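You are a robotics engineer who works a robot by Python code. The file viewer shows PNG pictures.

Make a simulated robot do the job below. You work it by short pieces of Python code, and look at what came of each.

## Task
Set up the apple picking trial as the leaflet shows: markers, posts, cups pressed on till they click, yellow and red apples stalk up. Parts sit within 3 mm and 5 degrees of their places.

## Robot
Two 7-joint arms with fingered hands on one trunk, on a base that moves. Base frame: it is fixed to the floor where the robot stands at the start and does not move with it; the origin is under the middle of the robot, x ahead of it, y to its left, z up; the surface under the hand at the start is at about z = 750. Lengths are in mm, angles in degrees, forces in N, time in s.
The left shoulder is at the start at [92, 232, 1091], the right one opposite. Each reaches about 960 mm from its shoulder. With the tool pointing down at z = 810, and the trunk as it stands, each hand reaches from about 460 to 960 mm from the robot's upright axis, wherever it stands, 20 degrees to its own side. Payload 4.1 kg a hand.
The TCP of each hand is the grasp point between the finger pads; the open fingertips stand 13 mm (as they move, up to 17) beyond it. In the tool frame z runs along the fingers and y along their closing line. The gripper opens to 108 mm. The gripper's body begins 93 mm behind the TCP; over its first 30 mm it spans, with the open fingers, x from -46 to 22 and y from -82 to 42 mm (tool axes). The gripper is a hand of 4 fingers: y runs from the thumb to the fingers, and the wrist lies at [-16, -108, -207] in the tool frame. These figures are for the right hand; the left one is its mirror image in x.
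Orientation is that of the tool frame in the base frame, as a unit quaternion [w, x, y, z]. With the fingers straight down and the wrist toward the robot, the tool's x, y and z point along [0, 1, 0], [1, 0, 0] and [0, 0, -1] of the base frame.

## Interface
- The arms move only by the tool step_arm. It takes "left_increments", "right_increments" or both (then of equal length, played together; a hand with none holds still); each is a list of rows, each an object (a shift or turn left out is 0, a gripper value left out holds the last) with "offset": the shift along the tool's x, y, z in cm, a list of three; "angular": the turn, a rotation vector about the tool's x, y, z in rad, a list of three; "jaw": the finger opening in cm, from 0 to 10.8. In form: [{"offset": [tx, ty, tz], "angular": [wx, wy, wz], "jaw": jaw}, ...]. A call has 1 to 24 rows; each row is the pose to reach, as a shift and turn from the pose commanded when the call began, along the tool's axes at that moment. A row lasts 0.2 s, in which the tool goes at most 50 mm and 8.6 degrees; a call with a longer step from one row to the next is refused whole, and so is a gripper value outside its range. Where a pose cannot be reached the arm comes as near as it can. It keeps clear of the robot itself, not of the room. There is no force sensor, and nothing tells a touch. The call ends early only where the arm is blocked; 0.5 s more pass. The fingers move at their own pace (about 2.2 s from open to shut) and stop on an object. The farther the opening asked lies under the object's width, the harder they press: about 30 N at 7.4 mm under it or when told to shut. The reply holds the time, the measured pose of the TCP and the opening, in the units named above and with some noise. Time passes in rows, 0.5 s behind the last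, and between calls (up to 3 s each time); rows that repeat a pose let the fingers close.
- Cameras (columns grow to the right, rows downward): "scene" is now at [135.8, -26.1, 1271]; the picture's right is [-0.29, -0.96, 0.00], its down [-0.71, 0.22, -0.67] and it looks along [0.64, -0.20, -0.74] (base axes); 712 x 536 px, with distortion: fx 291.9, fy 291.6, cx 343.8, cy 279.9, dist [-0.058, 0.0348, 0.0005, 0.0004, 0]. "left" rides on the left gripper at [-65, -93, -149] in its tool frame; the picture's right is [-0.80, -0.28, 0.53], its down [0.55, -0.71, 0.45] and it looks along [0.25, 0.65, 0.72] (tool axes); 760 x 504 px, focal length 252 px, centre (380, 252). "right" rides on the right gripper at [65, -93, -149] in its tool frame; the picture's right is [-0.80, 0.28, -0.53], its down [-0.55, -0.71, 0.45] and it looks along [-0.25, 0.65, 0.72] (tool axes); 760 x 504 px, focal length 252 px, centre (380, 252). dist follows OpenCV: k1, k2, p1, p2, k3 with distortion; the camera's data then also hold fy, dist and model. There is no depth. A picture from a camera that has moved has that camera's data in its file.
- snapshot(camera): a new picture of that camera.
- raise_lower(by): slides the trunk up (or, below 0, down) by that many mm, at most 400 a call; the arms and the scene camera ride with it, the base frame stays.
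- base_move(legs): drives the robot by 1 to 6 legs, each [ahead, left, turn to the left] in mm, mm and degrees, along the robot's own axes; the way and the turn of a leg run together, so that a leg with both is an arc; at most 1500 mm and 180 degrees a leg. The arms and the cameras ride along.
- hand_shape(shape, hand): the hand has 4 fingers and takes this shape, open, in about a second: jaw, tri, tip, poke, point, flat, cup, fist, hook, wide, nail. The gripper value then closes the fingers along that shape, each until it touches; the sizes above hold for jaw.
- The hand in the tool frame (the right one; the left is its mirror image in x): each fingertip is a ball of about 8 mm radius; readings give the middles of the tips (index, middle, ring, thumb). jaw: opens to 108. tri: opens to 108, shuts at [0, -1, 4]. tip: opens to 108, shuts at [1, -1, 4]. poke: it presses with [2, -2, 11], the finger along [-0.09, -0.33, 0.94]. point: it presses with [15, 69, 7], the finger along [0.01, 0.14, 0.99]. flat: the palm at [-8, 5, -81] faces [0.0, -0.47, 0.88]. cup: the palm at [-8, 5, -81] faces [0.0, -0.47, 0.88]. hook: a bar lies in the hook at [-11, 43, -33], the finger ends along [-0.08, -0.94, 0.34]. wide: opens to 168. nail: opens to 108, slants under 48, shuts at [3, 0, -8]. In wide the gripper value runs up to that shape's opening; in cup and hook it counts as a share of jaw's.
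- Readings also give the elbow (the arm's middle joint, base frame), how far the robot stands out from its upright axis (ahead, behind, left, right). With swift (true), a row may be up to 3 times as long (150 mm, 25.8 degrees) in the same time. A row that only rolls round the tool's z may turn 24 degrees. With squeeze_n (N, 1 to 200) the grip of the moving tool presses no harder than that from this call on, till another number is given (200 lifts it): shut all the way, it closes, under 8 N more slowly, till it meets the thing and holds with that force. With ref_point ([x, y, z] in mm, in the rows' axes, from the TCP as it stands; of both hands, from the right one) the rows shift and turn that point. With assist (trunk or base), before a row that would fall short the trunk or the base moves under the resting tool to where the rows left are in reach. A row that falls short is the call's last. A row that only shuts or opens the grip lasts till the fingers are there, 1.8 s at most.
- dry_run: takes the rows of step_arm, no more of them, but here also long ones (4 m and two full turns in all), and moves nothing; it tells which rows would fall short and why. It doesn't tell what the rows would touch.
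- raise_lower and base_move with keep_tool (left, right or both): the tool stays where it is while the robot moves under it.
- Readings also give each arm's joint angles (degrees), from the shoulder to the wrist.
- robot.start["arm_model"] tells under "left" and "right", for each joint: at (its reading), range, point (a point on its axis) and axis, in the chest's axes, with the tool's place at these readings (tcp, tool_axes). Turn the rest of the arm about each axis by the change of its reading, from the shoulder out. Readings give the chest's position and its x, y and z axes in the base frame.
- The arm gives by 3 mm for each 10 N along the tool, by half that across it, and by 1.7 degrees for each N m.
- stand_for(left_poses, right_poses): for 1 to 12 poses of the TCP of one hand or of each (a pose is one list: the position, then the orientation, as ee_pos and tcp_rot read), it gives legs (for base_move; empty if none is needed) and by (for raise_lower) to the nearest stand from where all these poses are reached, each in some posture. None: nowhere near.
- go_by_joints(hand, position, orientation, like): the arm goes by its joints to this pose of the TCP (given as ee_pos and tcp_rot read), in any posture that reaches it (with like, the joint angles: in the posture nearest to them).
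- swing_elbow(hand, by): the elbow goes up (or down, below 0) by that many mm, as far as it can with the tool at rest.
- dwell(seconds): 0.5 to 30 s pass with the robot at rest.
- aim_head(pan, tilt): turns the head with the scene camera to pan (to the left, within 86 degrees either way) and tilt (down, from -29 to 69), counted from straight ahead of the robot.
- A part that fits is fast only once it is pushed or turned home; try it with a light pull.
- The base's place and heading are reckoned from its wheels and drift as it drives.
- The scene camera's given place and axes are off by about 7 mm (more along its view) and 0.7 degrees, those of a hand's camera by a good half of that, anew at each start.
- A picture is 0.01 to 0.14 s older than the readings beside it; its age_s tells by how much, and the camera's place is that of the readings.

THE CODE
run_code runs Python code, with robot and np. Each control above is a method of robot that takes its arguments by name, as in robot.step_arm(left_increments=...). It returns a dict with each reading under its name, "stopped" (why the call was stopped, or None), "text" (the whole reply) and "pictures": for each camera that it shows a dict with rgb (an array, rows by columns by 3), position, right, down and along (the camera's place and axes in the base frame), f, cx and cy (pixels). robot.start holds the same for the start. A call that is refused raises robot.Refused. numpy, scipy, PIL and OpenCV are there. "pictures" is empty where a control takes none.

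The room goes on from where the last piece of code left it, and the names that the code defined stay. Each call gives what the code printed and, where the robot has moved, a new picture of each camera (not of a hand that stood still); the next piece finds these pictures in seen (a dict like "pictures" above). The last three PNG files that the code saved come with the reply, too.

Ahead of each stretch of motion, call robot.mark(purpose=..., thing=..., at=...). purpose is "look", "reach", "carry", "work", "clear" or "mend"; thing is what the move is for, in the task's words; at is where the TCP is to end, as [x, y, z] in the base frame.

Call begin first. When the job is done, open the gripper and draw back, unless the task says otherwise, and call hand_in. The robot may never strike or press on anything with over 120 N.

Request:
begin()

```text
The code runs in /workdir/runs/start0.
clock: 0.0
left_ee_pos: [556.1, 82.9, 1045.6]
left_tcp_rot: [-0.002, 0.707, 0.707, 0.0]
left_grip_width: 107.5
left_shape: jaw
left_fingertips: [[-8.3, 60.9, 4.3], [10.9, 62.5, 4.1], [28.7, 61.5, -0.1], [6.5, -61.1, 1.7]]
left_joint angles: [95.1, 55.3, -57.5, 110.0, -105.0, 95.5, -107.1]
left_elbow: [409.7, 423.0, 1197.3]
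right_ee_pos: [562.0, -345.5, 1081.1]
right_tcp_rot: [-0.001, 0.707, 0.707, 0.0]
right_grip_width: 107.5
right_shape: jaw
right_fingertips: [[8.4, 60.6, 2.8], [-9.7, 61.4, 4.5], [-27.9, 62.5, -0.7], [-6.8, -61.2, 2.0]]
right_joint angles: [64.0, 83.4, -25.8, 104.5, -97.8, 91.3, -144.9]
right_elbow: [254.6, -579.4, 1135.4]
trunk travel left (down, up): [-575.0, 365.0]
robot x, y, heading: [0.0, 2.4, 0.3]
stands out: [644.0, 289.0, 495.0, 656.0]
chest position: [3.9, -0.6, 1067.8]
chest axes: [[1.0, 0.0, -0.0039], [0.0, 1.0, 0.001], [0.0039, -0.001, 1.0]]
head pan, tilt: [-17.0, 47.7]
at 0 s; pictures: scene, right, left
```

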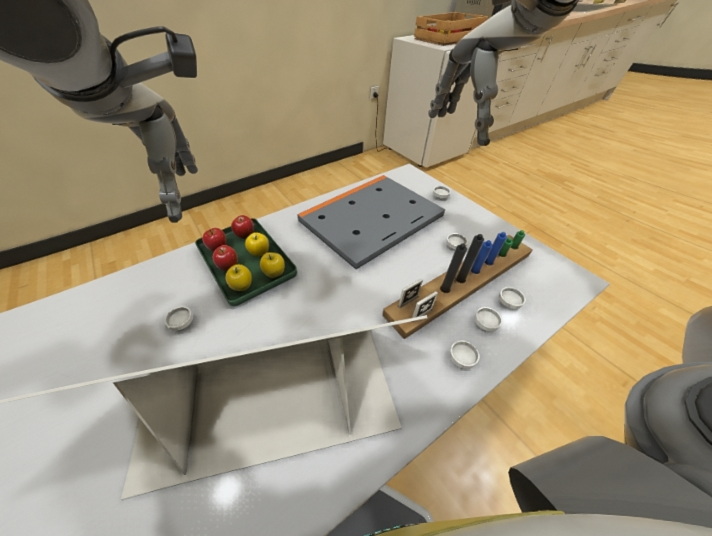

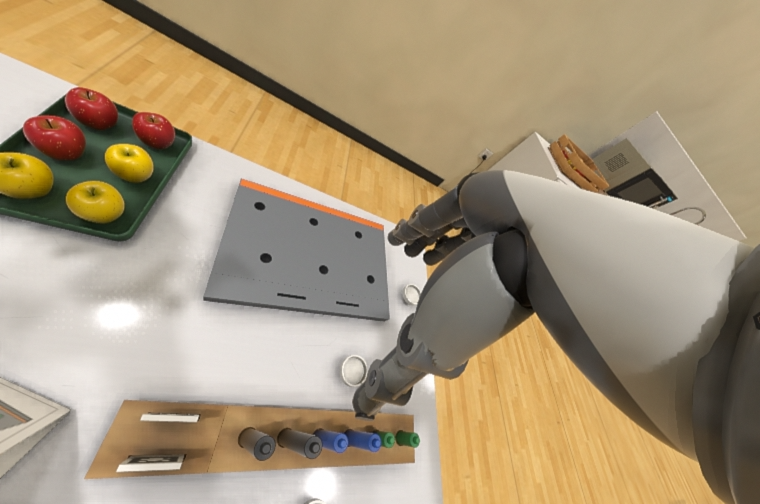

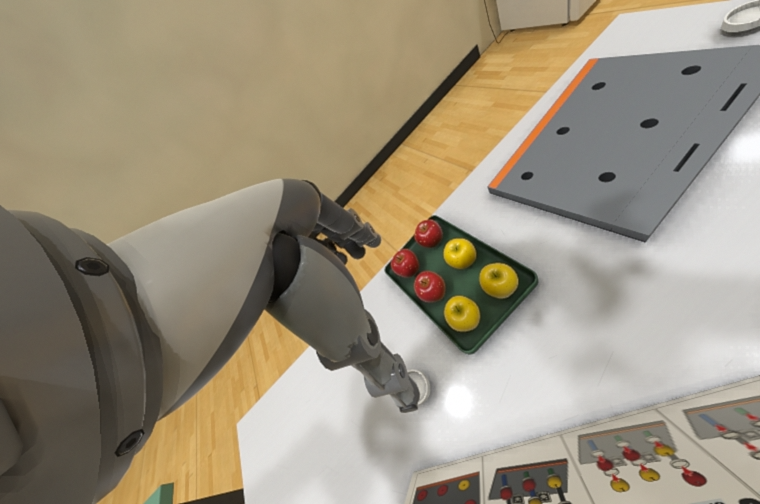

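```python
import cv2, os
from PIL import Image
print(robot.start.keys())
for k,p in robot.start['pictures'].items():
    print(k,{a:(b if a!='rgb' else b.shape) for a,b in p.items()})
print(robot.start['arm_model'])
def save(p,name,box=None,s=2):
    im=p['rgb'] if isinstance(p,dict) else p
    if box: im=im[box[1]:box[3],box[0]:box[2]]
    im=cv2.resize(im,None,fx=s,fy=s,interpolation=cv2.INTER_CUBIC)
    Image.fromarray(im).save(name)
P0=robot.start['pictures']
save(P0['left'],'l.png',(380,350,760,504),4)
save(P0['scene'],'s.png',(150,140,620,400),3)
save(P0['right'],'r.png',(0,60,480,504),3)
print(os.getcwd())
```

```text
dict_keys(['stopped', 'text', 'clock', 'left_ee_pos', 'left_tcp_rot', 'left_grip_width', 'left_shape', 'left_fingertips', 'left_joint angles', 'left_elbow', 'right_ee_pos', 'right_tcp_rot', 'right_grip_width', 'right_shape', 'right_fingertips', 'right_joint angles', 'right_elbow', 'trunk travel left (down, up)', 'robot x, y, heading', 'stands out', 'chest position', 'chest axes', 'head pan, tilt', 'pictures', 'arm_model'])
scene {'position': array([ 135.8,  -26.1, 1271. ]), 'right': array([-2.923e-01, -9.563e-01,  2.000e-04]), 'down': array([-0.7105,  0.2171, -0.6694]), 'along': array([ 0.6401, -0.1958, -0.7429]), 'f': 291.9, 'cx': 343.8, 'cy': 279.9, 'fy': 291.6, 'dist': array([-0.058 ,  0.0348,  0.0005,  0.0004,  0.    ]), 'model': 'radial', 'age_s': 0.053, 'rgb': (536, 712, 3)}
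right {'position': array([ 470.3, -282.1, 1229. ]), 'right': array([ 0.2828, -0.7984,  0.5316]), 'down': array([-0.7061, -0.5484, -0.4479]), 'along': array([ 0.6491, -0.2488, -0.7188]), 'f': 252.1, 'cx': 380.0, 'cy': 252.0, 'age_s': 0.043, 'rgb': (504, 760, 3)}
left {'position': array([ 461.3,   17.9, 1194.1]), 'right': array([-0.2843, -0.797 , -0.533 ]), 'down': array([-0.7069,  0.5498, -0.4449]), 'along': array([ 0.6476,  0.2503, -0.7197]), 'f': 252.1, 'cx': 380.0, 'cy': 252.0, 'age_s': 0.052, 'rgb': (504, 760, 3)}
{'left': {'at': [95.06, 55.32, -57.5, 109.99, -105.03, 95.47, -107.06], 'range': [[-66.0, 170.0], [-23.0, 147.0], [-147.0, 147.0], [2.0, 144.0], [-164.0, 164.0], [-115.0, 115.0], [-172.0, 172.0]], 'point': [[65.8, 166.8, 0.4], [87.4, 233.4, 23.0], [177.3, 298.8, 51.9], [401.9, 426.1, 130.6], [448.5, 333.8, 168.8], [438.1, 101.0, 188.0], [471.5, 101.0, 144.3]], 'axis': [[0.0012, -0.9556, -0.2945], [-0.0919, -0.2934, 0.9516], [-0.7826, -0.5696, -0.2512], [0.4083, -0.1651, -0.8978], [-0.1741, 0.9514, -0.2541], [0.7596, 0.2939, 0.5802], [-0.6072, 0.0009, 0.7945]], 'slides': [False, False, False, False, False, False, False], 'tcp': [547.7, 84.6, -18.2], 'tool_axes': [[0.0, 1.0, -0.0011], [1.0, 0.0, 0.0068], [0.0068, -0.0011, -1.0]]}, 'right': {'at': [64.04, 83.45, -25.77, 104.47, -97.79, 91.33, -144.86], 'range': [[-66.0, 170.0], [-23.0, 147.0], [-147.0, 147.0], [2.0, 144.0], [-164.0, 164.0], [-115.0, 115.0], [-172.0, 172.0]], 'point': [[65.8, -164.5, 0.7], [85.3, -234.5, 12.6], [126.9, -340.9, 24.6], [247.4, -578.0, 70.2], [331.5, -542.7, 132.1], [444.4, -360.1, 224.7], [477.8, -360.2, 181.0]], 'axis': [[-0.0012, -0.955, 0.2965], [-0.4343, -0.2666, -0.8604], [0.3616, -0.9265, 0.1045], [-0.5541, -0.1234, 0.8233], [0.6357, 0.5758, 0.5141], [-0.4574, 0.8175, -0.35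], [0.607, -0.0006, -0.7947]], 'slides': [False, False, False, False, False, False, False], 'tcp': [554.0, -344.1, 18.4], 'tool_axes': [[0.0, 1.0, -0.0008], [1.0, 0.0, 0.0065], [0.0065, -0.0008, -1.0]]}}
/workdir/runs/start0
at 0 s; pictures: l.png, s.png, r.png
```

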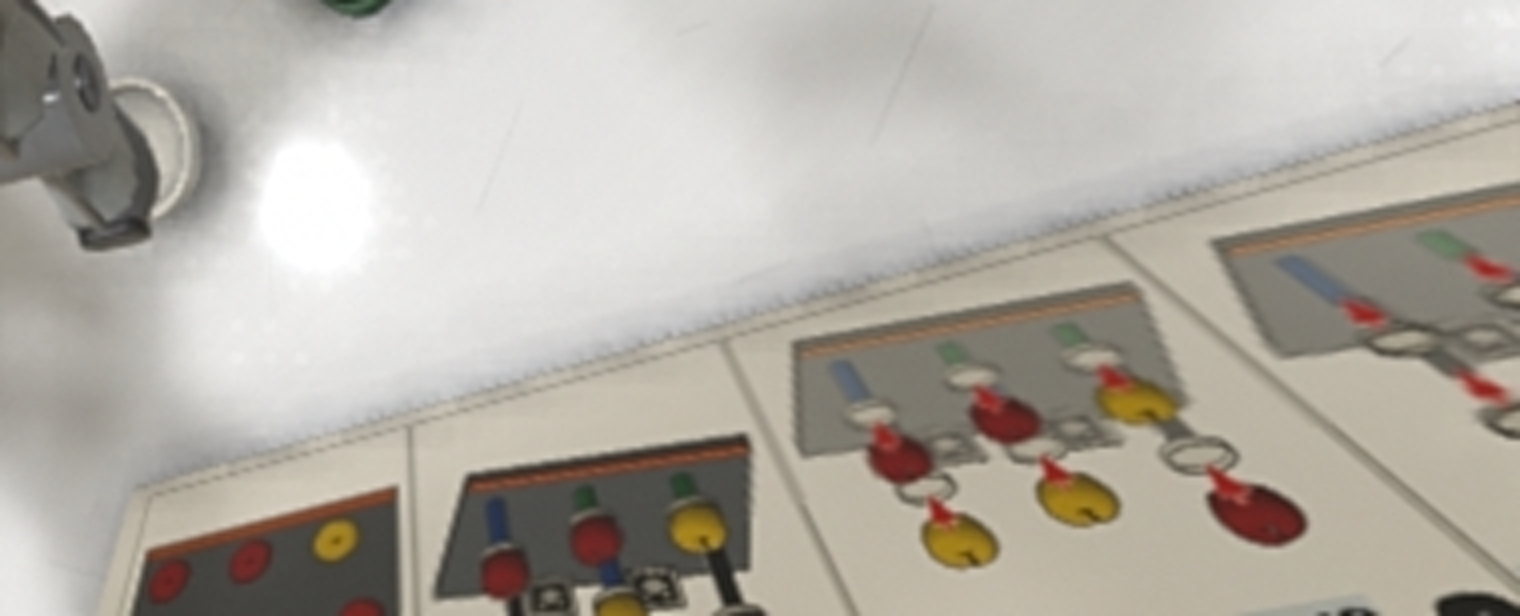

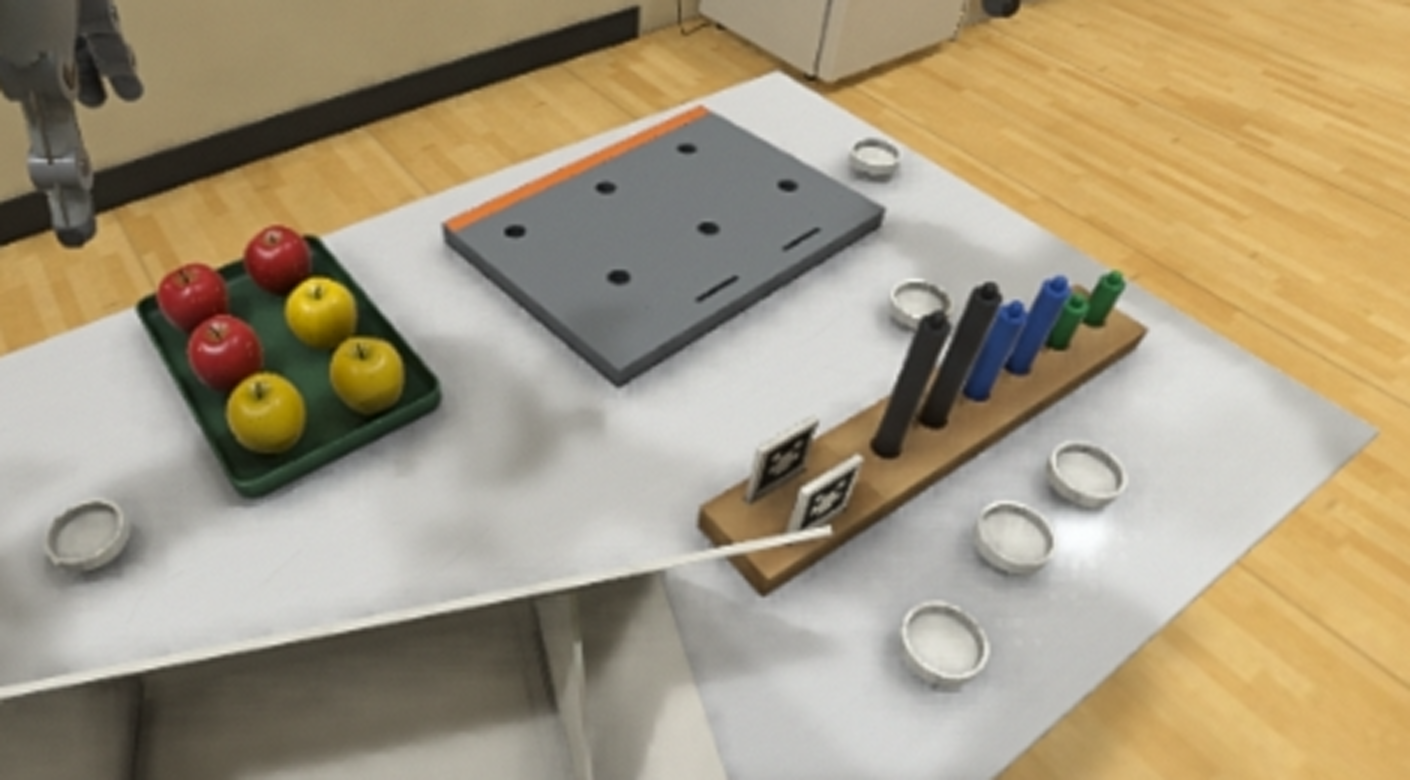

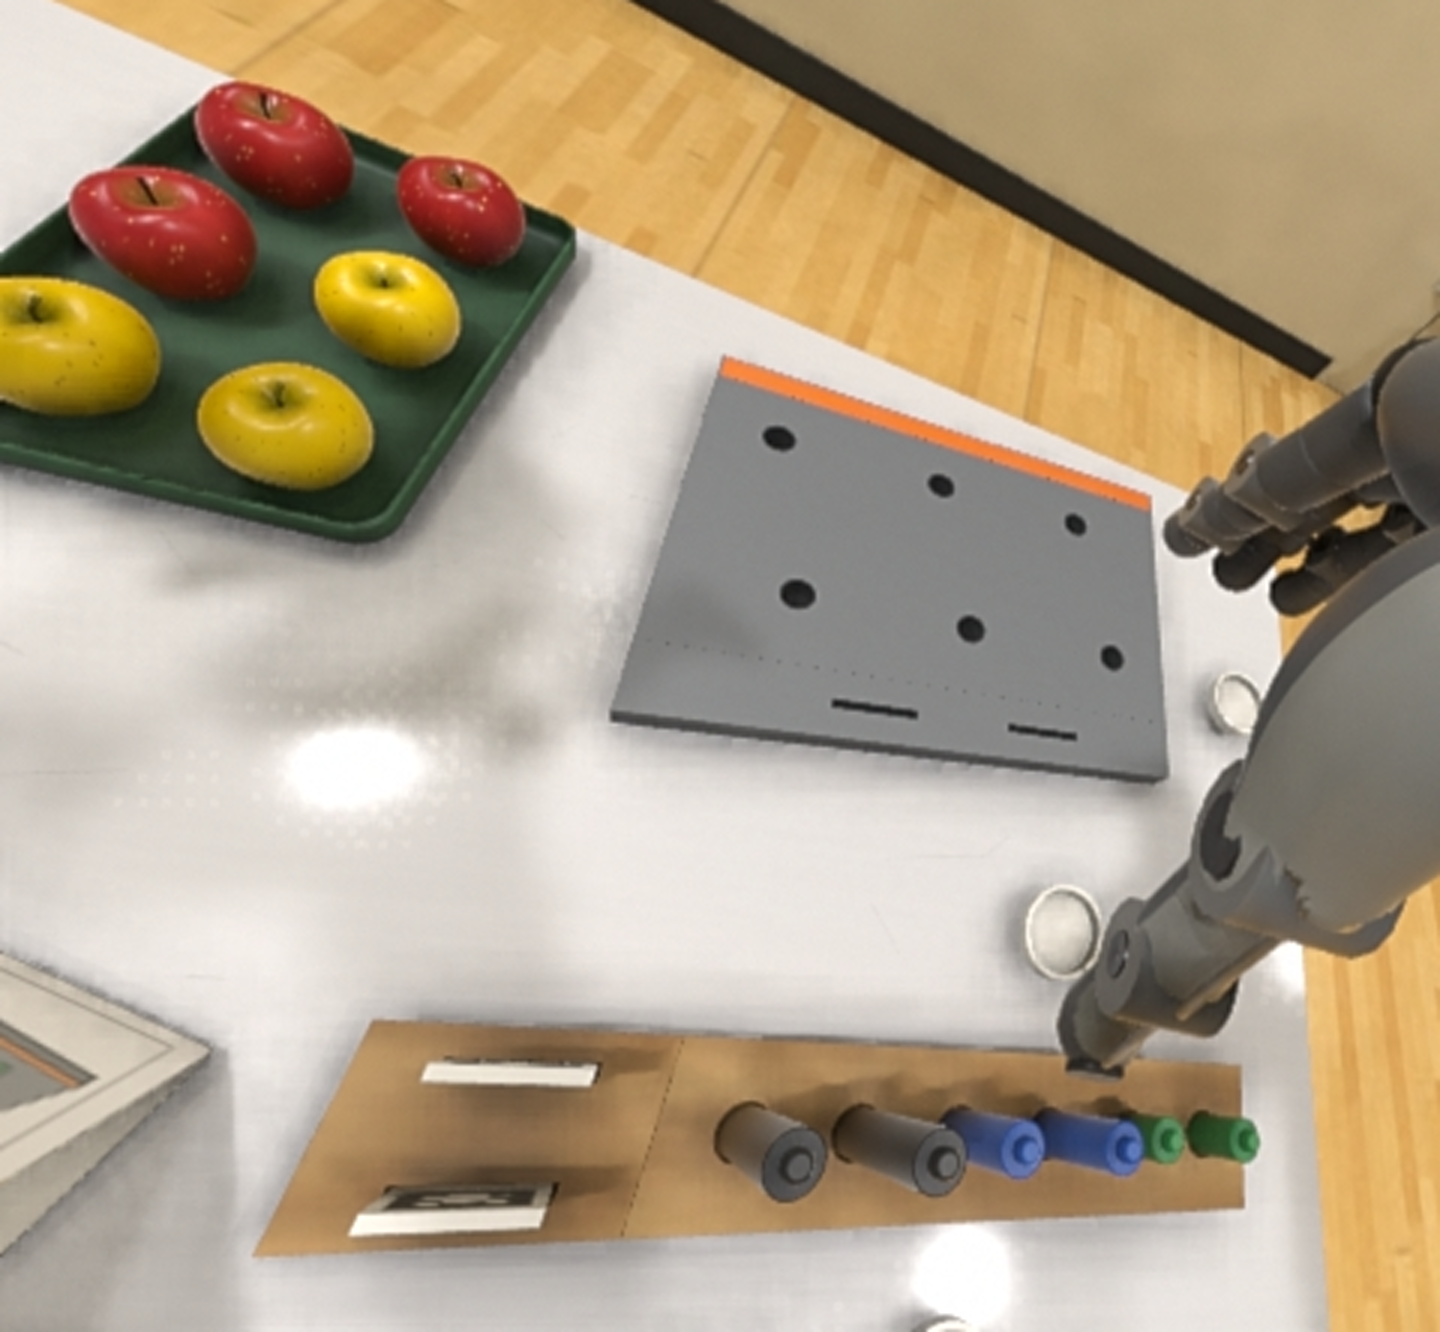

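```python
from scipy.spatial.transform import Rotation as Rot
np.set_printoptions(precision=1,suppress=True,linewidth=160)
def ray(p,u,v):
    if 'dist' in p:
        K=np.array([[p['f'],0,p['cx']],[0,p['fy'],p['cy']],[0,0,1.]])
        x,y=cv2.undistortPointsIter(np.array([[[u,v]]],float),K,np.array(p['dist']),None,None,(3,100,1e-9))[0,0]
    else:
        x=(u-p['cx'])/p['f'];y=(v-p['cy'])/p['f']
    d=np.array(p['along'])+x*np.array(p['right'])+y*np.array(p['down'])
    return d/np.linalg.norm(d)
def onz(p,u,v,z):
    d=ray(p,u,v);o=np.array(p['position'])
    return o+d*(z-o[2])/d[2]
def proj(p,X):
    X=np.atleast_2d(np.array(X,float))-np.array(p['position'])
    a=X@np.array(p['along']);x=X@np.array(p['right'])/a;y=X@np.array(p['down'])/a
    if 'dist' in p:
        k1,k2,p1,p2,k3=p['dist'];r2=x*x+y*y;rad=1+k1*r2+k2*r2*r2+k3*r2**3
        x,y=x*rad+2*p1*x*y+p2*(r2+2*x*x),y*rad+p1*(r2+2*y*y)+2*p2*x*y
        return np.c_[p['cx']+p['f']*x,p['cy']+p['fy']*y]
    return np.c_[p['cx']+p['f']*x,p['cy']+p['f']*y]
def tri(*obs):
    A=np.zeros((3,3));b=np.zeros(3)
    for p,u,v in obs:
        d=ray(p,u,v);M=np.eye(3)-np.outer(d,d);A+=M;b+=M@np.array(p['position'])
    X=np.linalg.solve(A,b)
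    res=[np.linalg.norm(np.cross(X-np.array(p['position']),ray(p,u,v))) for p,u,v in obs]
    return X,np.array(res)
S,Rr,L=P0['scene'],P0['right'],P0['left']
holes_s=[(321.5,217),(351.7,202.3),(378.8,189.5),(356.3,232.2),(386,216),(412.5,201.7)]
holes_r=[(259.7,205.8),(313.7,221.7),(358.3,234.7),(265.8,257.8),(323.5,269.5),(370.7,279)]
holes_l=[(527,175.5),(563,130.5),(598.5,86),(607,177),(649.5,123.5),(691.5,70)]
for a,b,c in zip(holes_s,holes_r,holes_l):
    print(tri((S,*a),(Rr,*b),(L,*c)), tri((Rr,*b),(L,*c))[0])
print('table corners',[onz(S,*q,750) for q in [(409,164),(609,285),(0,313),(330,527)]])
print('leaflet base', [onz(S,*q,750) for q in [(123,498),(401,428),(372,331)]])
print('leaflet bottom edge',[onz(L,*q,755) for q in [(415,472),(760,375)]], onz(Rr,70,411,755))
print('cups',[onz(S,*q,760) for q in [(179,318),(441,192),(456,240),(512,298),(488,319),(464,354)]])
print('apples',[onz(S,*q,785) for q in [(242,226),(214,239),(224,257),(257,244),(272,265),(238,277)]])
print('rack',[onz(S,*q,770) for q in [(383,310),(405,329),(532,249),(510,236)]])
```

```text
(array([ 790.5, -162.6,  783.3]), array([6.5, 3.5, 8.5])) [ 796.2 -163.3  770.6]
(array([ 833.3, -264.1,  783.3]), array([ 7.6,  3.6, 10. ])) [ 841.2 -267.   768.3]
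(array([ 876.5, -365.8,  782.8]), array([ 8.3,  3.5, 11.3])) [ 886.6 -371.5  766.5]
(array([ 701.7, -233.2,  781.6]), array([6.1, 3. , 8.2])) [ 706.  -234.8  768. ]
(array([ 744.6, -334.9,  781.3]), array([7.2, 3.2, 9.8])) [ 751.  -339.6  765.5]
(array([ 788.1, -437.6,  781.1]), array([ 7.8,  3.3, 10.9])) [ 796.7 -445.8  763.7]
table corners [array([1081.2, -574.8,  750. ]), array([ 381.6, -772.8,  750. ]), array([712.8, 590.5, 750. ]), array([150.9, -10.7, 750. ])]
leaflet base [array([270.5, 268.3, 750. ]), array([ 239.4, -157.3,  750. ]), array([ 430.7, -177.6,  750. ])]
leaflet bottom edge [array([458., 248., 755.]), array([ 429.5, -154.4,  755. ])] [ 429.1 -171.2  755. ]
cups [array([574.2, 208.6, 760. ]), array([ 854.9, -579.6,  760. ]), array([ 626.8, -494.8,  760. ]), array([ 412.1, -509. ,  760. ]), array([ 379.5, -421.3,  760. ]), array([ 323.4, -326.8,  760. ])]
apples [array([824.2,  52.7, 785. ]), array([790.3, 126.7, 785. ]), array([711.8, 103.1, 785. ]), array([736.4,  20.6, 785. ]), array([649.3,  -6.1, 785. ]), array([633.5,  73.8, 785. ])]
rack [array([ 461.2, -212.4,  770. ]), array([ 404.2, -237. ,  770. ]), array([ 528.2, -659.3,  770. ]), array([ 589.5, -638.2,  770. ])]
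at 0 s; pictures: none, as the robot has not moved
```

```python
AM=robot.start['arm_model']
def q2R(q): return Rot.from_quat([q[1],q[2],q[3],q[0]]).as_matrix()
def R2q(R):
    q=Rot.from_matrix(R).as_quat(); return [float(q[3]),float(q[0]),float(q[1]),float(q[2])]
def fk(h,q,chest=None,full=False):
    m=AM[h];T=np.eye(4);pts=[];axs=[]
    for i in range(7):
        a=np.array(m['axis'][i]);a/=np.linalg.norm(a);p=np.array(m['point'][i])
        pts.append(T[:3,:3]@p+T[:3,3]);axs.append(T[:3,:3]@a)
        R=Rot.from_rotvec(a*np.radians(q[i]-m['at'][i])).as_matrix()
        M=np.eye(4);M[:3,:3]=R;M[:3,3]=p-R@p;T=T@M
    pos=T[:3,:3]@np.array(m['tcp'])+T[:3,3];R=T[:3,:3]@np.array(m['tool_axes']).T
    if chest is None: chest=(np.array(last['chest position']),np.array(last['chest axes']).T)
    c,C=chest
    if full: return C@pos+c,C@R,np.array(pts)@C.T+c,np.array(axs)@C.T
    return C@pos+c,C@R
last=robot.start
for h in ['left','right']:
    print(fk(h,last[h+'_joint angles'],full=True)[0::2])
def ik(h,pos,R,q0,chest=None,it=150):
    q=np.array(q0,float);rg=np.array(AM[h]['range']);mid=rg.mean(1);span=rg[:,1]-rg[:,0]
    for k in range(it):
        p,Rc,pts,axs=fk(h,q,chest,True)
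        e=np.r_[(pos-p)/300,Rot.from_matrix(R@Rc.T).as_rotvec()]
        if np.linalg.norm(e)<1e-4: break
        J=np.vstack([np.cross(axs,p-pts).T/300,axs.T])
        n=np.linalg.norm(e)
        if n>0.3:e=e*0.3/n
        w=np.ones(7)
        for _ in range(3):
            Jw=J*w;dq=w*(Jw.T@np.linalg.solve(Jw@Jw.T+1e-3*np.eye(6),e))
            qn=q+np.degrees(dq);bad=((qn<rg[:,0]+3)|(qn>rg[:,1]-3))&(w>0)
            if not bad.any():break
            w[bad]=0
        q=np.clip(q+np.degrees(dq),rg[:,0]+3,rg[:,1]-3)
    p,Rc=fk(h,q,chest)
    return q,np.linalg.norm(p-pos),np.degrees(Rot.from_matrix(R@Rc.T).magnitude())
RD=np.array([[0,1,0],[1,0,0],[0,0,-1.]]).T
def Rz(a): return Rot.from_euler('z',a,degrees=True).as_matrix()
def ori(yaw=0,pitch=0,roll=0):
    # yaw about base z; pitch>0: fingers lean forward (toward tool +y); roll about tool y
    return Rz(yaw)@RD@Rot.from_euler('x',-pitch,degrees=True).as_matrix()@Rot.from_euler('y',roll,degrees=True).as_matrix()
print(ori(0,30)[:,2])
CAM={}
for h in ['left','right']:
    R=q2R(last[h+'_tcp_rot']);p=P0[h]
    CAM[h]=dict(pos=R.T@(p['position']-np.array(last[h+'_ee_pos'])),right=R.T@p['right'],down=R.T@p['down'],along=R.T@p['along'])
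    print({k:np.round(v,3).tolist() for k,v in CAM[h].items()})
def vcam(h,pos,R):
    c=CAM[h];return dict(position=np.array(pos)+R@c['pos'],right=R@c['right'],down=R@c['down'],along=R@c['along'],f=252.1,cx=380.,cy=252.)
# leaflet
e=np.array([28.5,402.4,0]);e/=np.linalg.norm(e);b0=np.array([430,-175,755.])
d=ray(S,427,317);t=((b0-S['position'])@e)/(d@e);print('top right',S['position']+t*d)
```

```text
(array([ 551.3,   83.9, 1047.7]), array([[  69.7,  166.2, 1068.1],
       [  91.4,  232.8, 1090.7],
       [ 181.4,  298.1, 1119.4],
       [ 406.4,  425.2, 1197.5],
       [ 453. ,  332.8, 1235.4],
       [ 442.5,  100. , 1254.4],
       [ 475.7,  100.1, 1210.6]]))
(array([ 558. , -344.4, 1083. ]), array([[  69.7, -165.1, 1068.1],
       [  89.2, -235.1, 1079.8],
       [ 131. , -341.5, 1091.5],
       [ 251.8, -578.6, 1136.2],
       [ 336.2, -543.3, 1197.6],
       [ 449.4, -360.7, 1289.8],
       [ 482.6, -360.7, 1246. ]]))
[ 0.5  0.  -0.9]
{'pos': [-64.58, -95.22, -148.415], 'right': [-0.799, -0.283, 0.532], 'down': [0.549, -0.706, 0.448], 'along': [0.248, 0.65, 0.719]}
{'pos': [63.609, -91.909, -147.68], 'right': [-0.798, 0.282, -0.533], 'down': [-0.549, -0.705, 0.448], 'along': [-0.25, 0.65, 0.718]}
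top right [ 281.6 -164.5 1011.6]
at 0 s; pictures: none, as the robot has not moved
```

```python
up=np.array([281.6,-164.5,1011.6])-b0
LF=np.array([b0,b0+e*440,b0+e*440+up,b0+up])
nrm=np.cross(e,up);nrm/=np.linalg.norm(nrm);print(nrm*100,LF)
def handmask_ok(h,uv):
    u,v=uv[:,0].copy(),uv[:,1]
    if h=='right':u=760-u
    inside=(uv[:,0]>10)&(uv[:,0]<750)&(v>10)&(v<494)
    occl=(u<430)&(v>170)
    return inside&~occl
grid=np.array([b0+e*440*a+up*b for a in np.linspace(0,1,5) for b in np.linspace(0,1,4)])
rng=np.random.default_rng(0)
out=[]
for h in ['left','right']:
    q0=np.array(last[h+'_joint angles'])
    for n in range(60000):
        yaw=rng.uniform(-180,10) if h=='left' else rng.uniform(-10,180)
        R=ori(yaw,rng.uniform(-60,60),rng.uniform(-60,60))
        pos=np.array([rng.uniform(450,800),rng.uniform(-350,350),rng.uniform(930,1150)])
        c=vcam(h,pos,R)
        if ((grid-c['position'])@c['along']).min()<50: continue
        uv=proj(c,grid)
        if not handmask_ok(h,uv).all(): continue
        g=uv.reshape(5,4,2)
        res=min(np.linalg.norm(np.diff(g,axis=0),axis=2).min()/110,np.linalg.norm(np.diff(g,axis=1),axis=2).min()/100)
        if res<0.42: continue
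        q,ep,er=ik(h,pos,R,q0,it=50)
        if ep>2 or er>1: continue
        out.append((h,res,np.abs(q-q0).max(),np.degrees(Rot.from_matrix(R@RD.T).magnitude()),pos,R,q))
out.sort(key=lambda o:o[3]-o[1]*150)
for o in out[:25]: print(o[0],round(o[1],2),round(o[2]),round(o[3]),o[4],np.round(o[5][:,2],2).tolist(),np.round(o[5][:,1],2).tolist(),o[6])
print(len(out))
```

```text
[86.3 -6.1 50.2] [[ 430.  -175.   755. ]
 [ 461.1  263.9  755. ]
 [ 312.7  274.4 1011.6]
 [ 281.6 -164.5 1011.6]]
0
at 0 s; pictures: none, as the robot has not moved
```

```python
out=[];cnt=[0,0,0];best=0
for h in ['left','right']:
    q0=np.array(last[h+'_joint angles'])
    for n in range(40000):
        yaw=rng.uniform(-180,10) if h=='left' else rng.uniform(-10,180)
        R=ori(yaw,rng.uniform(-70,70),rng.uniform(-70,70))
        pos=np.array([rng.uniform(450,800),rng.uniform(-350,350),rng.uniform(900,1150)])
        c=vcam(h,pos,R)
        if ((grid-c['position'])@c['along']).min()<50: continue
        cnt[0]+=1
        uv=proj(c,grid)
        if handmask_ok(h,uv).mean()<0.94: continue
        cnt[1]+=1
        g=uv.reshape(5,4,2)
        res=min(np.linalg.norm(np.diff(g,axis=0),axis=2).mean()/110,np.linalg.norm(np.diff(g,axis=1),axis=2).mean()/100)
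        best=max(best,res)
        if res<0.5: continue
        cnt[2]+=1
        q,ep,er=ik(h,pos,R,q0,it=50)
        if ep>2 or er>1: continue
        out.append((h,res,np.abs(q-q0).max(),np.degrees(Rot.from_matrix(R@RD.T).magnitude()),pos,R,q))
print(cnt,best,len(out))
out.sort(key=lambda o:o[3]-o[1]*150)
for o in out[:25]: print(o[0],round(o[1],2),round(o[2]),round(o[3]),o[4],np.round(o[5][:,2],2).tolist(),np.round(o[5][:,1],2).tolist(),o[6])
```

```text
[35879, 1894, 733] 0.8163288814611191 35
right 0.73 22 40 [ 478.8 -129.4 1086.8] [-0.22, 0.18, -0.96] [0.8, 0.6, -0.07] [  70.5   61.8  -26.8  109.1  -80.6   89.4 -147.1]
right 0.78 46 54 [ 492.   -22.3 1115.9] [-0.44, -0.48, -0.76] [0.64, 0.42, -0.64] [ 109.1   37.1  -67.9   77.3  -74.1  111.  -152.7]
right 0.72 33 50 [ 525.6 -135.7 1089. ] [-0.46, -0.14, -0.88] [0.64, 0.63, -0.44] [  82.5   50.2  -38.4   85.1  -80.4  110.  -160.8]
right 0.74 90 55 [ 454.1  170.8 1056.7] [-0.38, -0.72, -0.57] [0.89, -0.13, -0.44] [ 138.    -6.5 -113.2   42.9  -55.5  111.3 -142.9]
right 0.75 52 58 [ 513.7    0.8 1088.7] [-0.46, -0.29, -0.84] [0.53, 0.67, -0.52] [  92.1   31.6  -44.8   75.4  -83.6  111.7 -158.7]
right 0.69 39 52 [ 545.6  -97.9 1122.8] [-0.41, -0.16, -0.9] [0.61, 0.68, -0.4] [  88.7   44.6  -39.3   77.4  -82.3  110.7 -165.7]
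right 0.69 96 54 [ 511.8   61.7 1149.4] [-0.62, -0.5, -0.6] [0.71, -0.04, -0.71] [ 135.9   14.3 -121.7   45.9  -39.1  110.5 -158.6]
right 0.52 31 31 [ 450.6 -271.9 1131.2] [-0.17, 0.32, -0.93] [0.92, 0.38, -0.04] [  52.4   86.8  -11.5  108.   -66.4   84.5 -152.3]
right 0.56 27 40 [ 459.2 -191.2 1109.2] [-0.34, 0.18, -0.92] [0.8, 0.57, -0.18] [  68.3   68.8  -24.   105.2  -71.2   95.  -150. ]
right 0.57 38 46 [ 450.2 -332.5 1114.8] [-0.66, 0.09, -0.74] [0.72, 0.36, -0.59] [  76.7   82.9  -46.2   88.3  -60.3  110.7 -159. ]
left 0.74 61 72 [ 460.5  -76.8 1082.1] [-0.36, 0.86, -0.36] [0.74, 0.02, -0.67] [ 140.2    4.5 -118.1   59.8  -52.5  107.7 -162.5]
right 0.56 37 47 [ 462.1 -231.1 1068.9] [0.08, 0.47, -0.88] [0.77, 0.53, 0.36] [  26.8   74.8    7.   119.5  -73.9   64.6 -168.4]
left 0.57 41 51 [ 460.   -72.7 1148.6] [-0.27, 0.64, -0.72] [0.81, -0.26, -0.53] [ 127.9   22.5  -80.7   69.3  -74.2  111.4 -146.2]
right 0.51 32 50 [ 482.6 -221.  1098.1] [-0.28, 0.19, -0.94] [0.69, 0.72, -0.06] [  58.3   51.8   -0.6   99.7  -82.1  111.6 -164.5]
left 0.62 56 67 [ 474.1  -86.8 1089.3] [-0.35, 0.75, -0.56] [0.61, -0.27, -0.74] [ 127.4   14.3  -94.9   59.8  -63.   108.3 -163.3]
right 0.51 42 57 [ 539.4 -304.8 1062.3] [-0.78, 0.22, -0.58] [0.62, 0.41, -0.67] [  80.7   70.9  -63.    68.7  -55.5  107.7 -164.9]
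right 0.52 45 60 [ 488.  -305.7 1085.5] [-0.83, 0.24, -0.51] [0.56, 0.3, -0.77] [  80.5   75.7  -61.5   77.5  -52.9  111.3 -152. ]
right 0.51 31 60 [ 468.7 -110.8 1134.7] [-0.3, -0.03, -0.95] [0.51, 0.84, -0.19] [  81.3   52.8  -30.8   96.2  -72.   101.3 -164.4]
right 0.53 80 80 [ 597.1 -255.2  955.7] [-0.91, 0.38, -0.18] [0.3, 0.27, -0.91] [  87.8   53.  -106.1   45.5  -29.1  107.7 -164.6]
right 0.62 160 102 [ 556.  -196.  1114.7] [0.07, 0.56, -0.82] [-0.16, 0.82, 0.55] [ 135.8   72.4 -136.6   89.9 -155.5  -69.1 -105.4]
left 0.55 129 95 [ 455.4  263.1 1059.4] [0.61, -0.43, -0.67] [-0.08, -0.87, 0.48] [  32.4  122.6  -26.3  128.6 -159.3  -33.7 -124.7]
left 0.7 201 121 [577.2 190.9 929.9] [-0.44, -0.63, -0.65] [-0.21, -0.63, 0.75] [  99.7   46.7 -133.2   56.9 -144.1 -105.7 -113.8]
right 0.58 149 103 [ 572.6 -213.3 1041.1] [0.24, 0.53, -0.81] [-0.21, 0.85, 0.49] [ 127.8   76.6 -132.3   95.9 -160.9  -58.2 -118. ]
left 0.6 191 112 [ 576.2  182.8 1119.1] [-0.28, -0.33, -0.9] [-0.28, -0.87, 0.41] [ 127.1   54.6 -131.    66.5 -160.3  -95.1  -91.5]
right 0.69 183 132 [ 569.4 -127.7  943.8] [-0.25, 0.87, -0.43] [-0.38, 0.32, 0.87] [  81.4   56.   -92.7   69.4 -158.   -91.9 -123. ]
at 0 s; pictures: none, as the robot has not moved
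```

```python
rs=[robot.snapshot(camera='right') for i in range(6)]
for r in rs: print(r['clock'],r['right_ee_pos'],r['right_tcp_rot'],r['left_ee_pos'],r['pictures']['right']['position'],np.round(r['pictures']['right']['along'],4).tolist(),r['robot x, y, heading'])
print(rs[0]['text'])
print(np.std([r['pictures']['right']['rgb'].astype(float) for r in rs],axis=0).mean())
from scipy.optimize import minimize
def score(x):
    pos=x[:3]*10;R=ori(*x[3:6]);c=vcam('right',pos,R)
    uv=proj(c,grid);ue=proj(c,grid+e)-uv;uu=proj(c,grid+up/np.linalg.norm(up))-uv
    sv=np.array([np.linalg.svd(np.c_[a,b])[1][1] for a,b in zip(ue,uu)])
    pen=(np.maximum(0,15-uv[:,0])+np.maximum(0,uv[:,1]-495)+np.maximum(0,10-uv[:,1])+np.maximum(0,np.minimum(uv[:,0]-340,uv[:,1]-170))).sum()
    q,ep,er=ik('right',pos,R,last['right_joint angles'],it=30)
    return -np.log(sv).mean()+pen*0.003+ep*0.05+er*0.1+max(0,pos[1]+110)*0.02+max(0,q[5]-106)*0.03+max(0,-160-q[6])*0.03,sv,q,uv
o=minimize(lambda x:score(x)[0],[50,-13,108,40,-15,0],method='Nelder-Mead',options=dict(maxfev=1200,initial_simplex=np.array([50,-13,108,40,-15,0])+np.vstack([np.zeros(6),np.eye(6)*5])))
print(o.x);s=score(o.x);print(s[0],np.round(s[1].reshape(5,4),2).tolist(),s[2],s[3][[0,3,16,19]])
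print(vcam('right',o.x[:3]*10,ori(*o.x[3:]))['position'])
```

```text
Traceback (most recent call last):
  File "code6", line 3, in <module>
    for r in rs: print(r['clock'],r['right_ee_pos'],r['right_tcp_rot'],r['left_ee_pos'],r['pictures']['right']['position'],np.round(r['pictures']['right']['along'],4).tolist(),r['robot x, y, heading'])
                       ~^^^^^^^^^
KeyError: 'clock'
at 0 s; pictures: none, as the robot has not moved
```

```python
print(rs[0].keys());print(rs[0]['text'])
for r in rs: print(r['pictures']['right']['position'],np.round(r['pictures']['right']['along'],4).tolist(),np.round(r['pictures']['right']['right'],4).tolist())
print(np.std([r['pictures']['right']['rgb'].astype(float) for r in rs],axis=0).mean())
print([a for a in dir(robot) if not a.startswith('_')])
from scipy.optimize import minimize
def score(x):
    pos=x[:3]*10;R=ori(*x[3:6]);c=vcam('right',pos,R)
    uv=proj(c,grid);ue=proj(c,grid+e)-uv;uu=proj(c,grid+up/np.linalg.norm(up))-uv
    sv=np.array([np.linalg.svd(np.c_[a,b])[1][1] for a,b in zip(ue,uu)])
    pen=(np.maximum(0,15-uv[:,0])+np.maximum(0,uv[:,1]-495)+np.maximum(0,10-uv[:,1])+np.maximum(0,np.minimum(uv[:,0]-340,uv[:,1]-170))).sum()
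    q,ep,er=ik('right',pos,R,last['right_joint angles'],it=30)
    return -np.log(sv).mean()+pen*0.003+ep*0.05+er*0.1+max(0,pos[1]+110)*0.02+max(0,q[5]-106)*0.03+max(0,-160-q[6])*0.03,sv,q,uv
o=minimize(lambda x:score(x)[0],[50,-13,108,40,-15,0],method='Nelder-Mead',options=dict(maxfev=1200,initial_simplex=np.array([50,-13,108,40,-15,0])+np.vstack([np.zeros(6),np.eye(6)*5])))
print(o.x);s=score(o.x);print(s[0],np.round(s[1].reshape(5,4),2).tolist(),s[2],s[3][[0,3,16,19]])
print(vcam('right',o.x[:3]*10,ori(*o.x[3:]))['position'])
```

```text
dict_keys(['stopped', 'text', 'taken', 'pictures'])
taken
[ 470.3 -282.1 1229. ] [0.6491, -0.2488, -0.7188] [0.2828, -0.7984, 0.5316]
[ 470.3 -282.1 1229. ] [0.6491, -0.2488, -0.7188] [0.2828, -0.7984, 0.5316]
[ 470.3 -282.1 1229. ] [0.6491, -0.2488, -0.7188] [0.2828, -0.7984, 0.5316]
[ 470.3 -282.1 1229. ] [0.6491, -0.2488, -0.7188] [0.2828, -0.7984, 0.5316]
[ 470.3 -282.1 1229. ] [0.6491, -0.2488, -0.7188] [0.2828, -0.7984, 0.5316]
[ 470.3 -282.1 1229. ] [0.6491, -0.2488, -0.7188] [0.2828, -0.7984, 0.5316]
5.57909673652776
['Refused', 'start']
[ 53.  -17.4 102.4  43.8 -30.   28.8]
0.643833355522213 [[0.41, 0.63, 0.93, 1.37], [0.38, 0.56, 0.8, 1.14], [0.33, 0.45, 0.63, 0.89], [0.28, 0.37, 0.49, 0.68], [0.24, 0.3, 0.39, 0.53]] [  70.    53.7  -37.1   83.   -74.6  106.  -159.8] [[340.  335.4]
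 [ 76.1 463.2]
 [258.7 139.5]
 [ 14.1  45.9]]
[ 540.7 -184.7 1208.4]
at 0 s; pictures: none, as the robot has not moved
```

```python
def avg(cam,n=8):
    ps=[robot.snapshot(camera=cam)['pictures'][cam] for i in range(n)]
    p=dict(ps[-1]);p['f32']=np.mean([q['rgb'].astype(np.float32) for q in ps],axis=0);p['rgb']=np.clip(p['f32']+.5,0,255).astype(np.uint8);return p
def rect(p,o,ax,ay,w,h,s=3):
    X,Y=np.meshgrid(np.arange(int(w*s))/s,np.arange(int(h*s))/s)
    W=np.array(o)+X.reshape(-1,1)*np.array(ax)+Y.reshape(-1,1)*np.array(ay)
    uv=proj(p,W).astype(np.float32)
    uv[((W-p['position'])@p['along'])<5]=-10
    return cv2.remap(p['rgb'],uv[:,0].reshape(X.shape),uv[:,1].reshape(X.shape),cv2.INTER_CUBIC)
A0={c:avg(c,10) for c in ['left','right','scene']}
un=up/np.linalg.norm(up)
Image.fromarray(rect(A0['left'],b0+up-20*e,e,-un,490,320,3)).save('l.png')
save(A0['scene'],'s.png',(370,220,550,380),8)
```

```text
at 0 s; pictures: l.png, s.png
```

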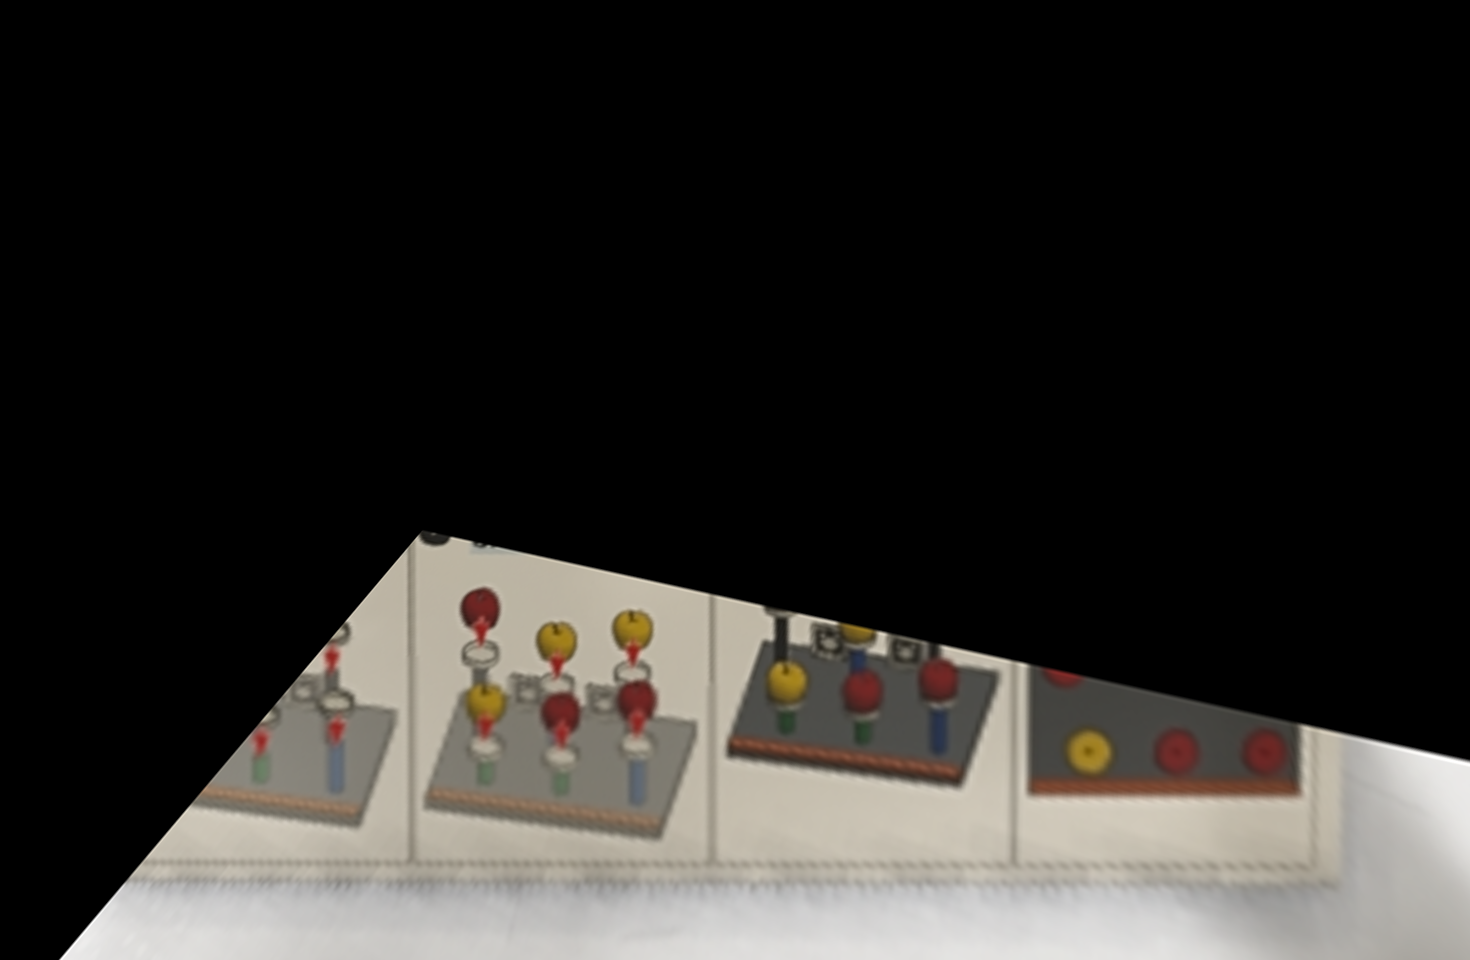

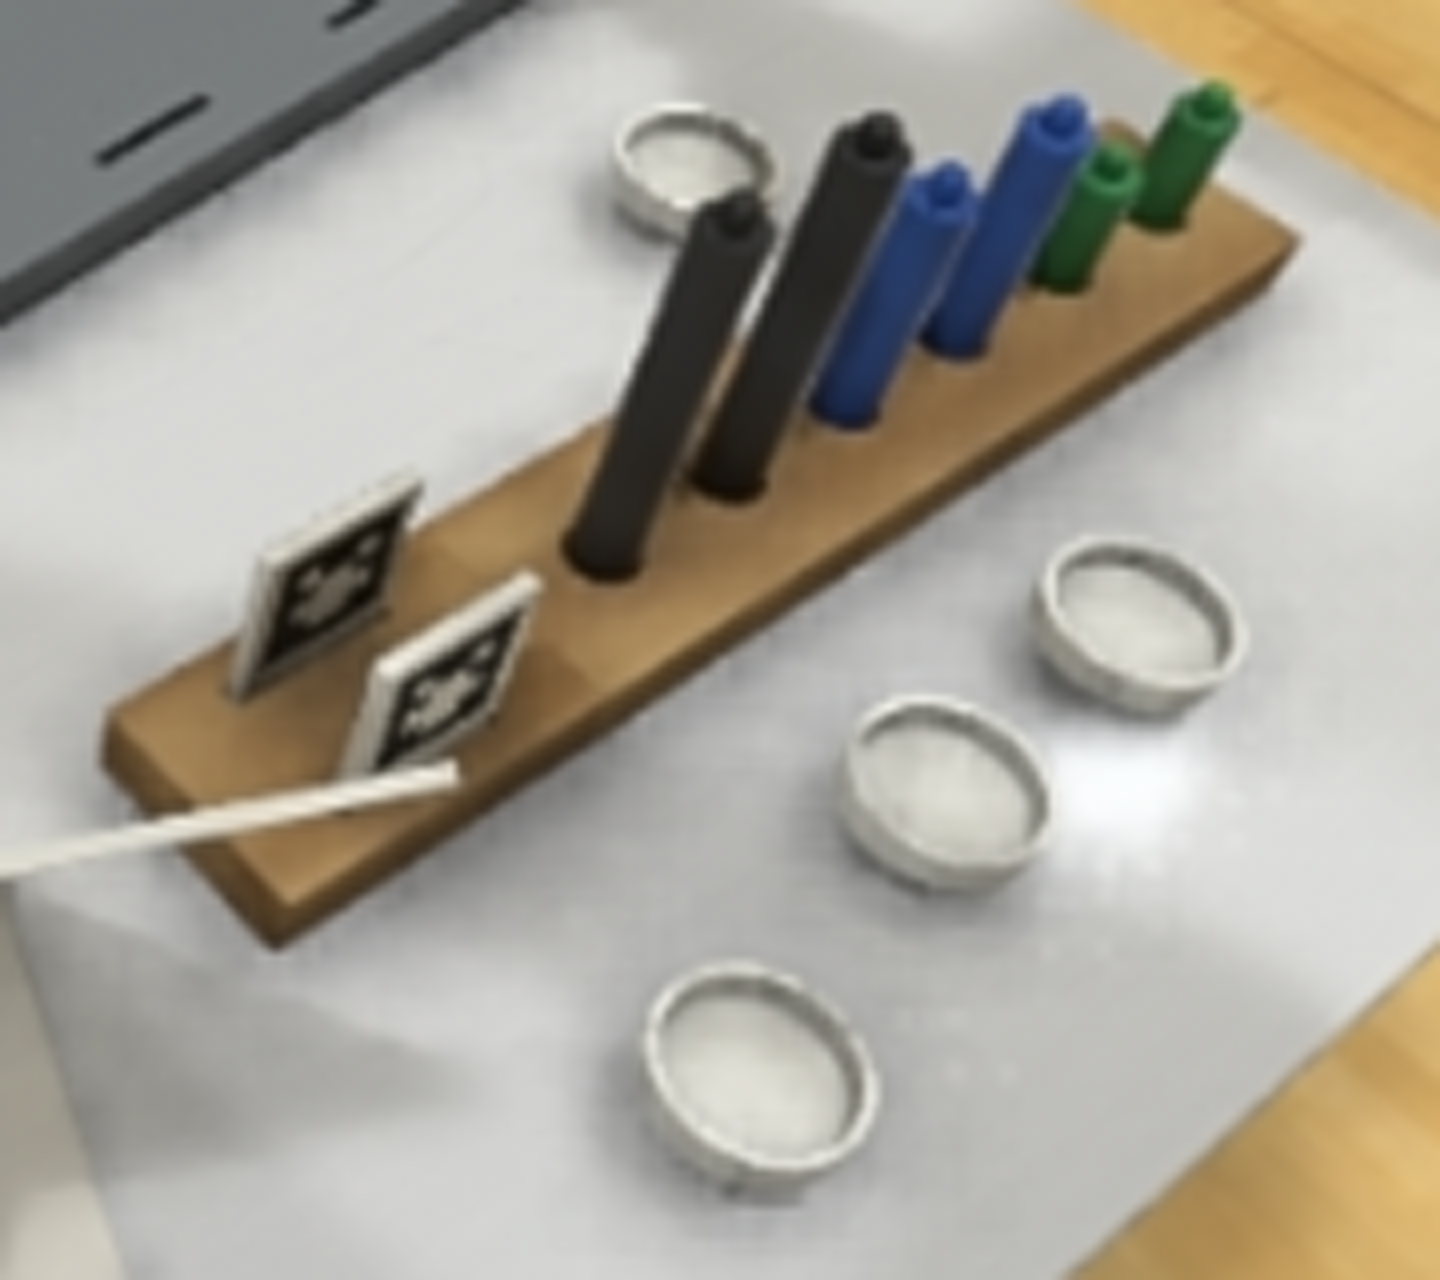

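```python
from scipy.spatial.transform import Slerp
cmd={h:[np.array(last[h+'_ee_pos']),q2R(last[h+'_tcp_rot'])] for h in ['left','right']}
cmd['left'][1]=RD.copy();cmd['right'][1]=RD.copy()
jawc={'left':10.8,'right':10.8}
def path(h,wps,vmax=45,wmax=7.5,ease=True,start=None,blend=True):
    """wps: list of (pos,R[,speed]); returns list of (pos,R) rows, corners rounded a little"""
    p0,R0=start or cmd[h]
    P=[np.array(p0,float)];Rs=[R0];T=[0.]
    for w in wps:
        p=np.array(w[0],float);R=w[1] if w[1] is not None else Rs[-1];v=w[2] if len(w)>2 else vmax
        dt=max(np.linalg.norm(p-P[-1])/v,np.degrees(Rot.from_matrix(R@Rs[-1].T).magnitude())/wmax,1e-3)
        P.append(p);Rs.append(R);T.append(T[-1]+dt)
    T=np.array(T);P=np.array(P);sl=Slerp(T,Rot.from_matrix(np.array(Rs)))
    if ease and T[-1]>2:
        n=int(np.ceil(T[-1]+1));w=np.ones(n);w[0]=w[-1]=0.5
    else:
        n=max(1,int(np.ceil(T[-1]-1e-6)));w=np.ones(n)
    ts=np.minimum(np.cumsum(w)/w.sum()*T[-1],T[-1])
    return [(np.array([np.interp(t,T,P[:,i]) for i in range(3)]),sl(t).as_matrix()) for t in ts]
def torows(h,poses,jaws=None):
    p0,R0=cmd[h];rows=[]
    for i,(p,R) in enumerate(poses):
        r=dict(offset=(R0.T@(p-p0)/10).tolist(),angular=Rot.from_matrix(R0.T@R).as_rotvec().tolist())
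        if jaws is not None and jaws[i] is not None: r['jaw']=float(jaws[i])
        rows.append(r)
    return rows
def dry(h,poses):
    return robot.dry_run(**{h+'_increments':torows(h,poses)})
def report(r,hs):
    for h in hs:
        p=np.array(r[h+'_ee_pos']);R=q2R(r[h+'_tcp_rot'])
        print(h,'t',r['clock'],'pos',p,'err',p-cmd[h][0],'rot err',np.degrees(Rot.from_matrix(R@cmd[h][1].T).as_rotvec()),'grip',r[h+'_grip_width'],'q',np.array(r[h+'_joint angles']),'elbow',r[h+'_elbow'],'stopped',r['stopped'])
def play(h,poses,jaws=None,quiet=False,**kw):
    global last
    if jaws is not None and np.isscalar(jaws): jaws=[jaws]*len(poses)
    for i in range(0,len(poses),24):
        ps=poses[i:i+24];js=None if jaws is None else jaws[i:i+24]
        r=robot.step_arm(**{h+'_increments':torows(h,ps,js)},**kw)
        last=r;cmd[h]=[ps[-1][0].copy(),ps[-1][1].copy()]
        if r['stopped'] or np.linalg.norm(np.array(r[h+'_ee_pos'])-cmd[h][0])>12:
            report(r,[h]);print(r['text']);raise RuntimeError('short')
    if not quiet: report(r,[h])
    return r
tgt=(np.array([535,-170,1030.]),ori(43,-28,27))
ps=path('right',[tgt]);print(len(ps))
d=dry('right',ps);print(d)
q,_,_=ik('right',*tgt,last['right_joint angles']);print(q,fk('right',q,full=True)[2])
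```

```text
8
{'stopped': None, 'text': 'every row is in reach\nright fingertips at the last pose, as now bent (base frame): [[567.0, -126.0, 1003.0], [576.0, -140.0, 995.0], [587.0, -155.0, 991.0], [497.0, -212.0, 1055.0]]', 'every row is in reach': '', 'right fingertips at the last pose, as now bent (base frame)': [[567.0, -126.0, 1003.0], [576.0, -140.0, 995.0], [587.0, -155.0, 991.0], [497.0, -212.0, 1055.0]], 'pictures': {}}
[  70.8   53.7  -36.7   83.3  -75.7  105.1 -160.2] [[  69.7 -165.1 1068.1]
 [  90.2 -234.4 1082.1]
 [ 177.5 -308.6 1073.4]
 [ 399.8 -461.5 1067.8]
 [ 493.6 -424.2 1112. ]
 [ 599.8 -257.7 1237.2]
 [ 594.2 -235.8 1187.1]]
at 0 s; pictures: scene
```

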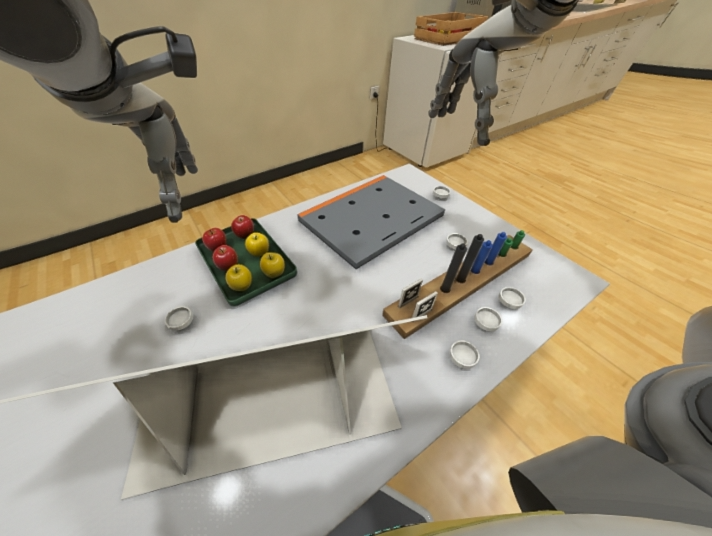

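```python
robot.mark(purpose='look',thing='leaflet',at=tgt[0].tolist())
r=play('right',ps,5.0)
A1={c:avg(c,12) for c in ['right','scene','left']}
st1=r
im=rect(A1['right'],b0+up-20*e+20*un,e,-un,490,340,3)
Image.fromarray(im).save('l.png')
```

```text
right t 2.9 pos [ 534.  -169.7 1030.7] err [-1.   0.3  0.7] rot err [ 0.3 -0.1  0.1] grip 49.5 q [  73.1   56.2  -40.5   84.5  -72.4  102.5 -159.9] elbow [395.4, -471.3, 1078.2] stopped None
at 3 s; pictures: scene, right, l.png
```

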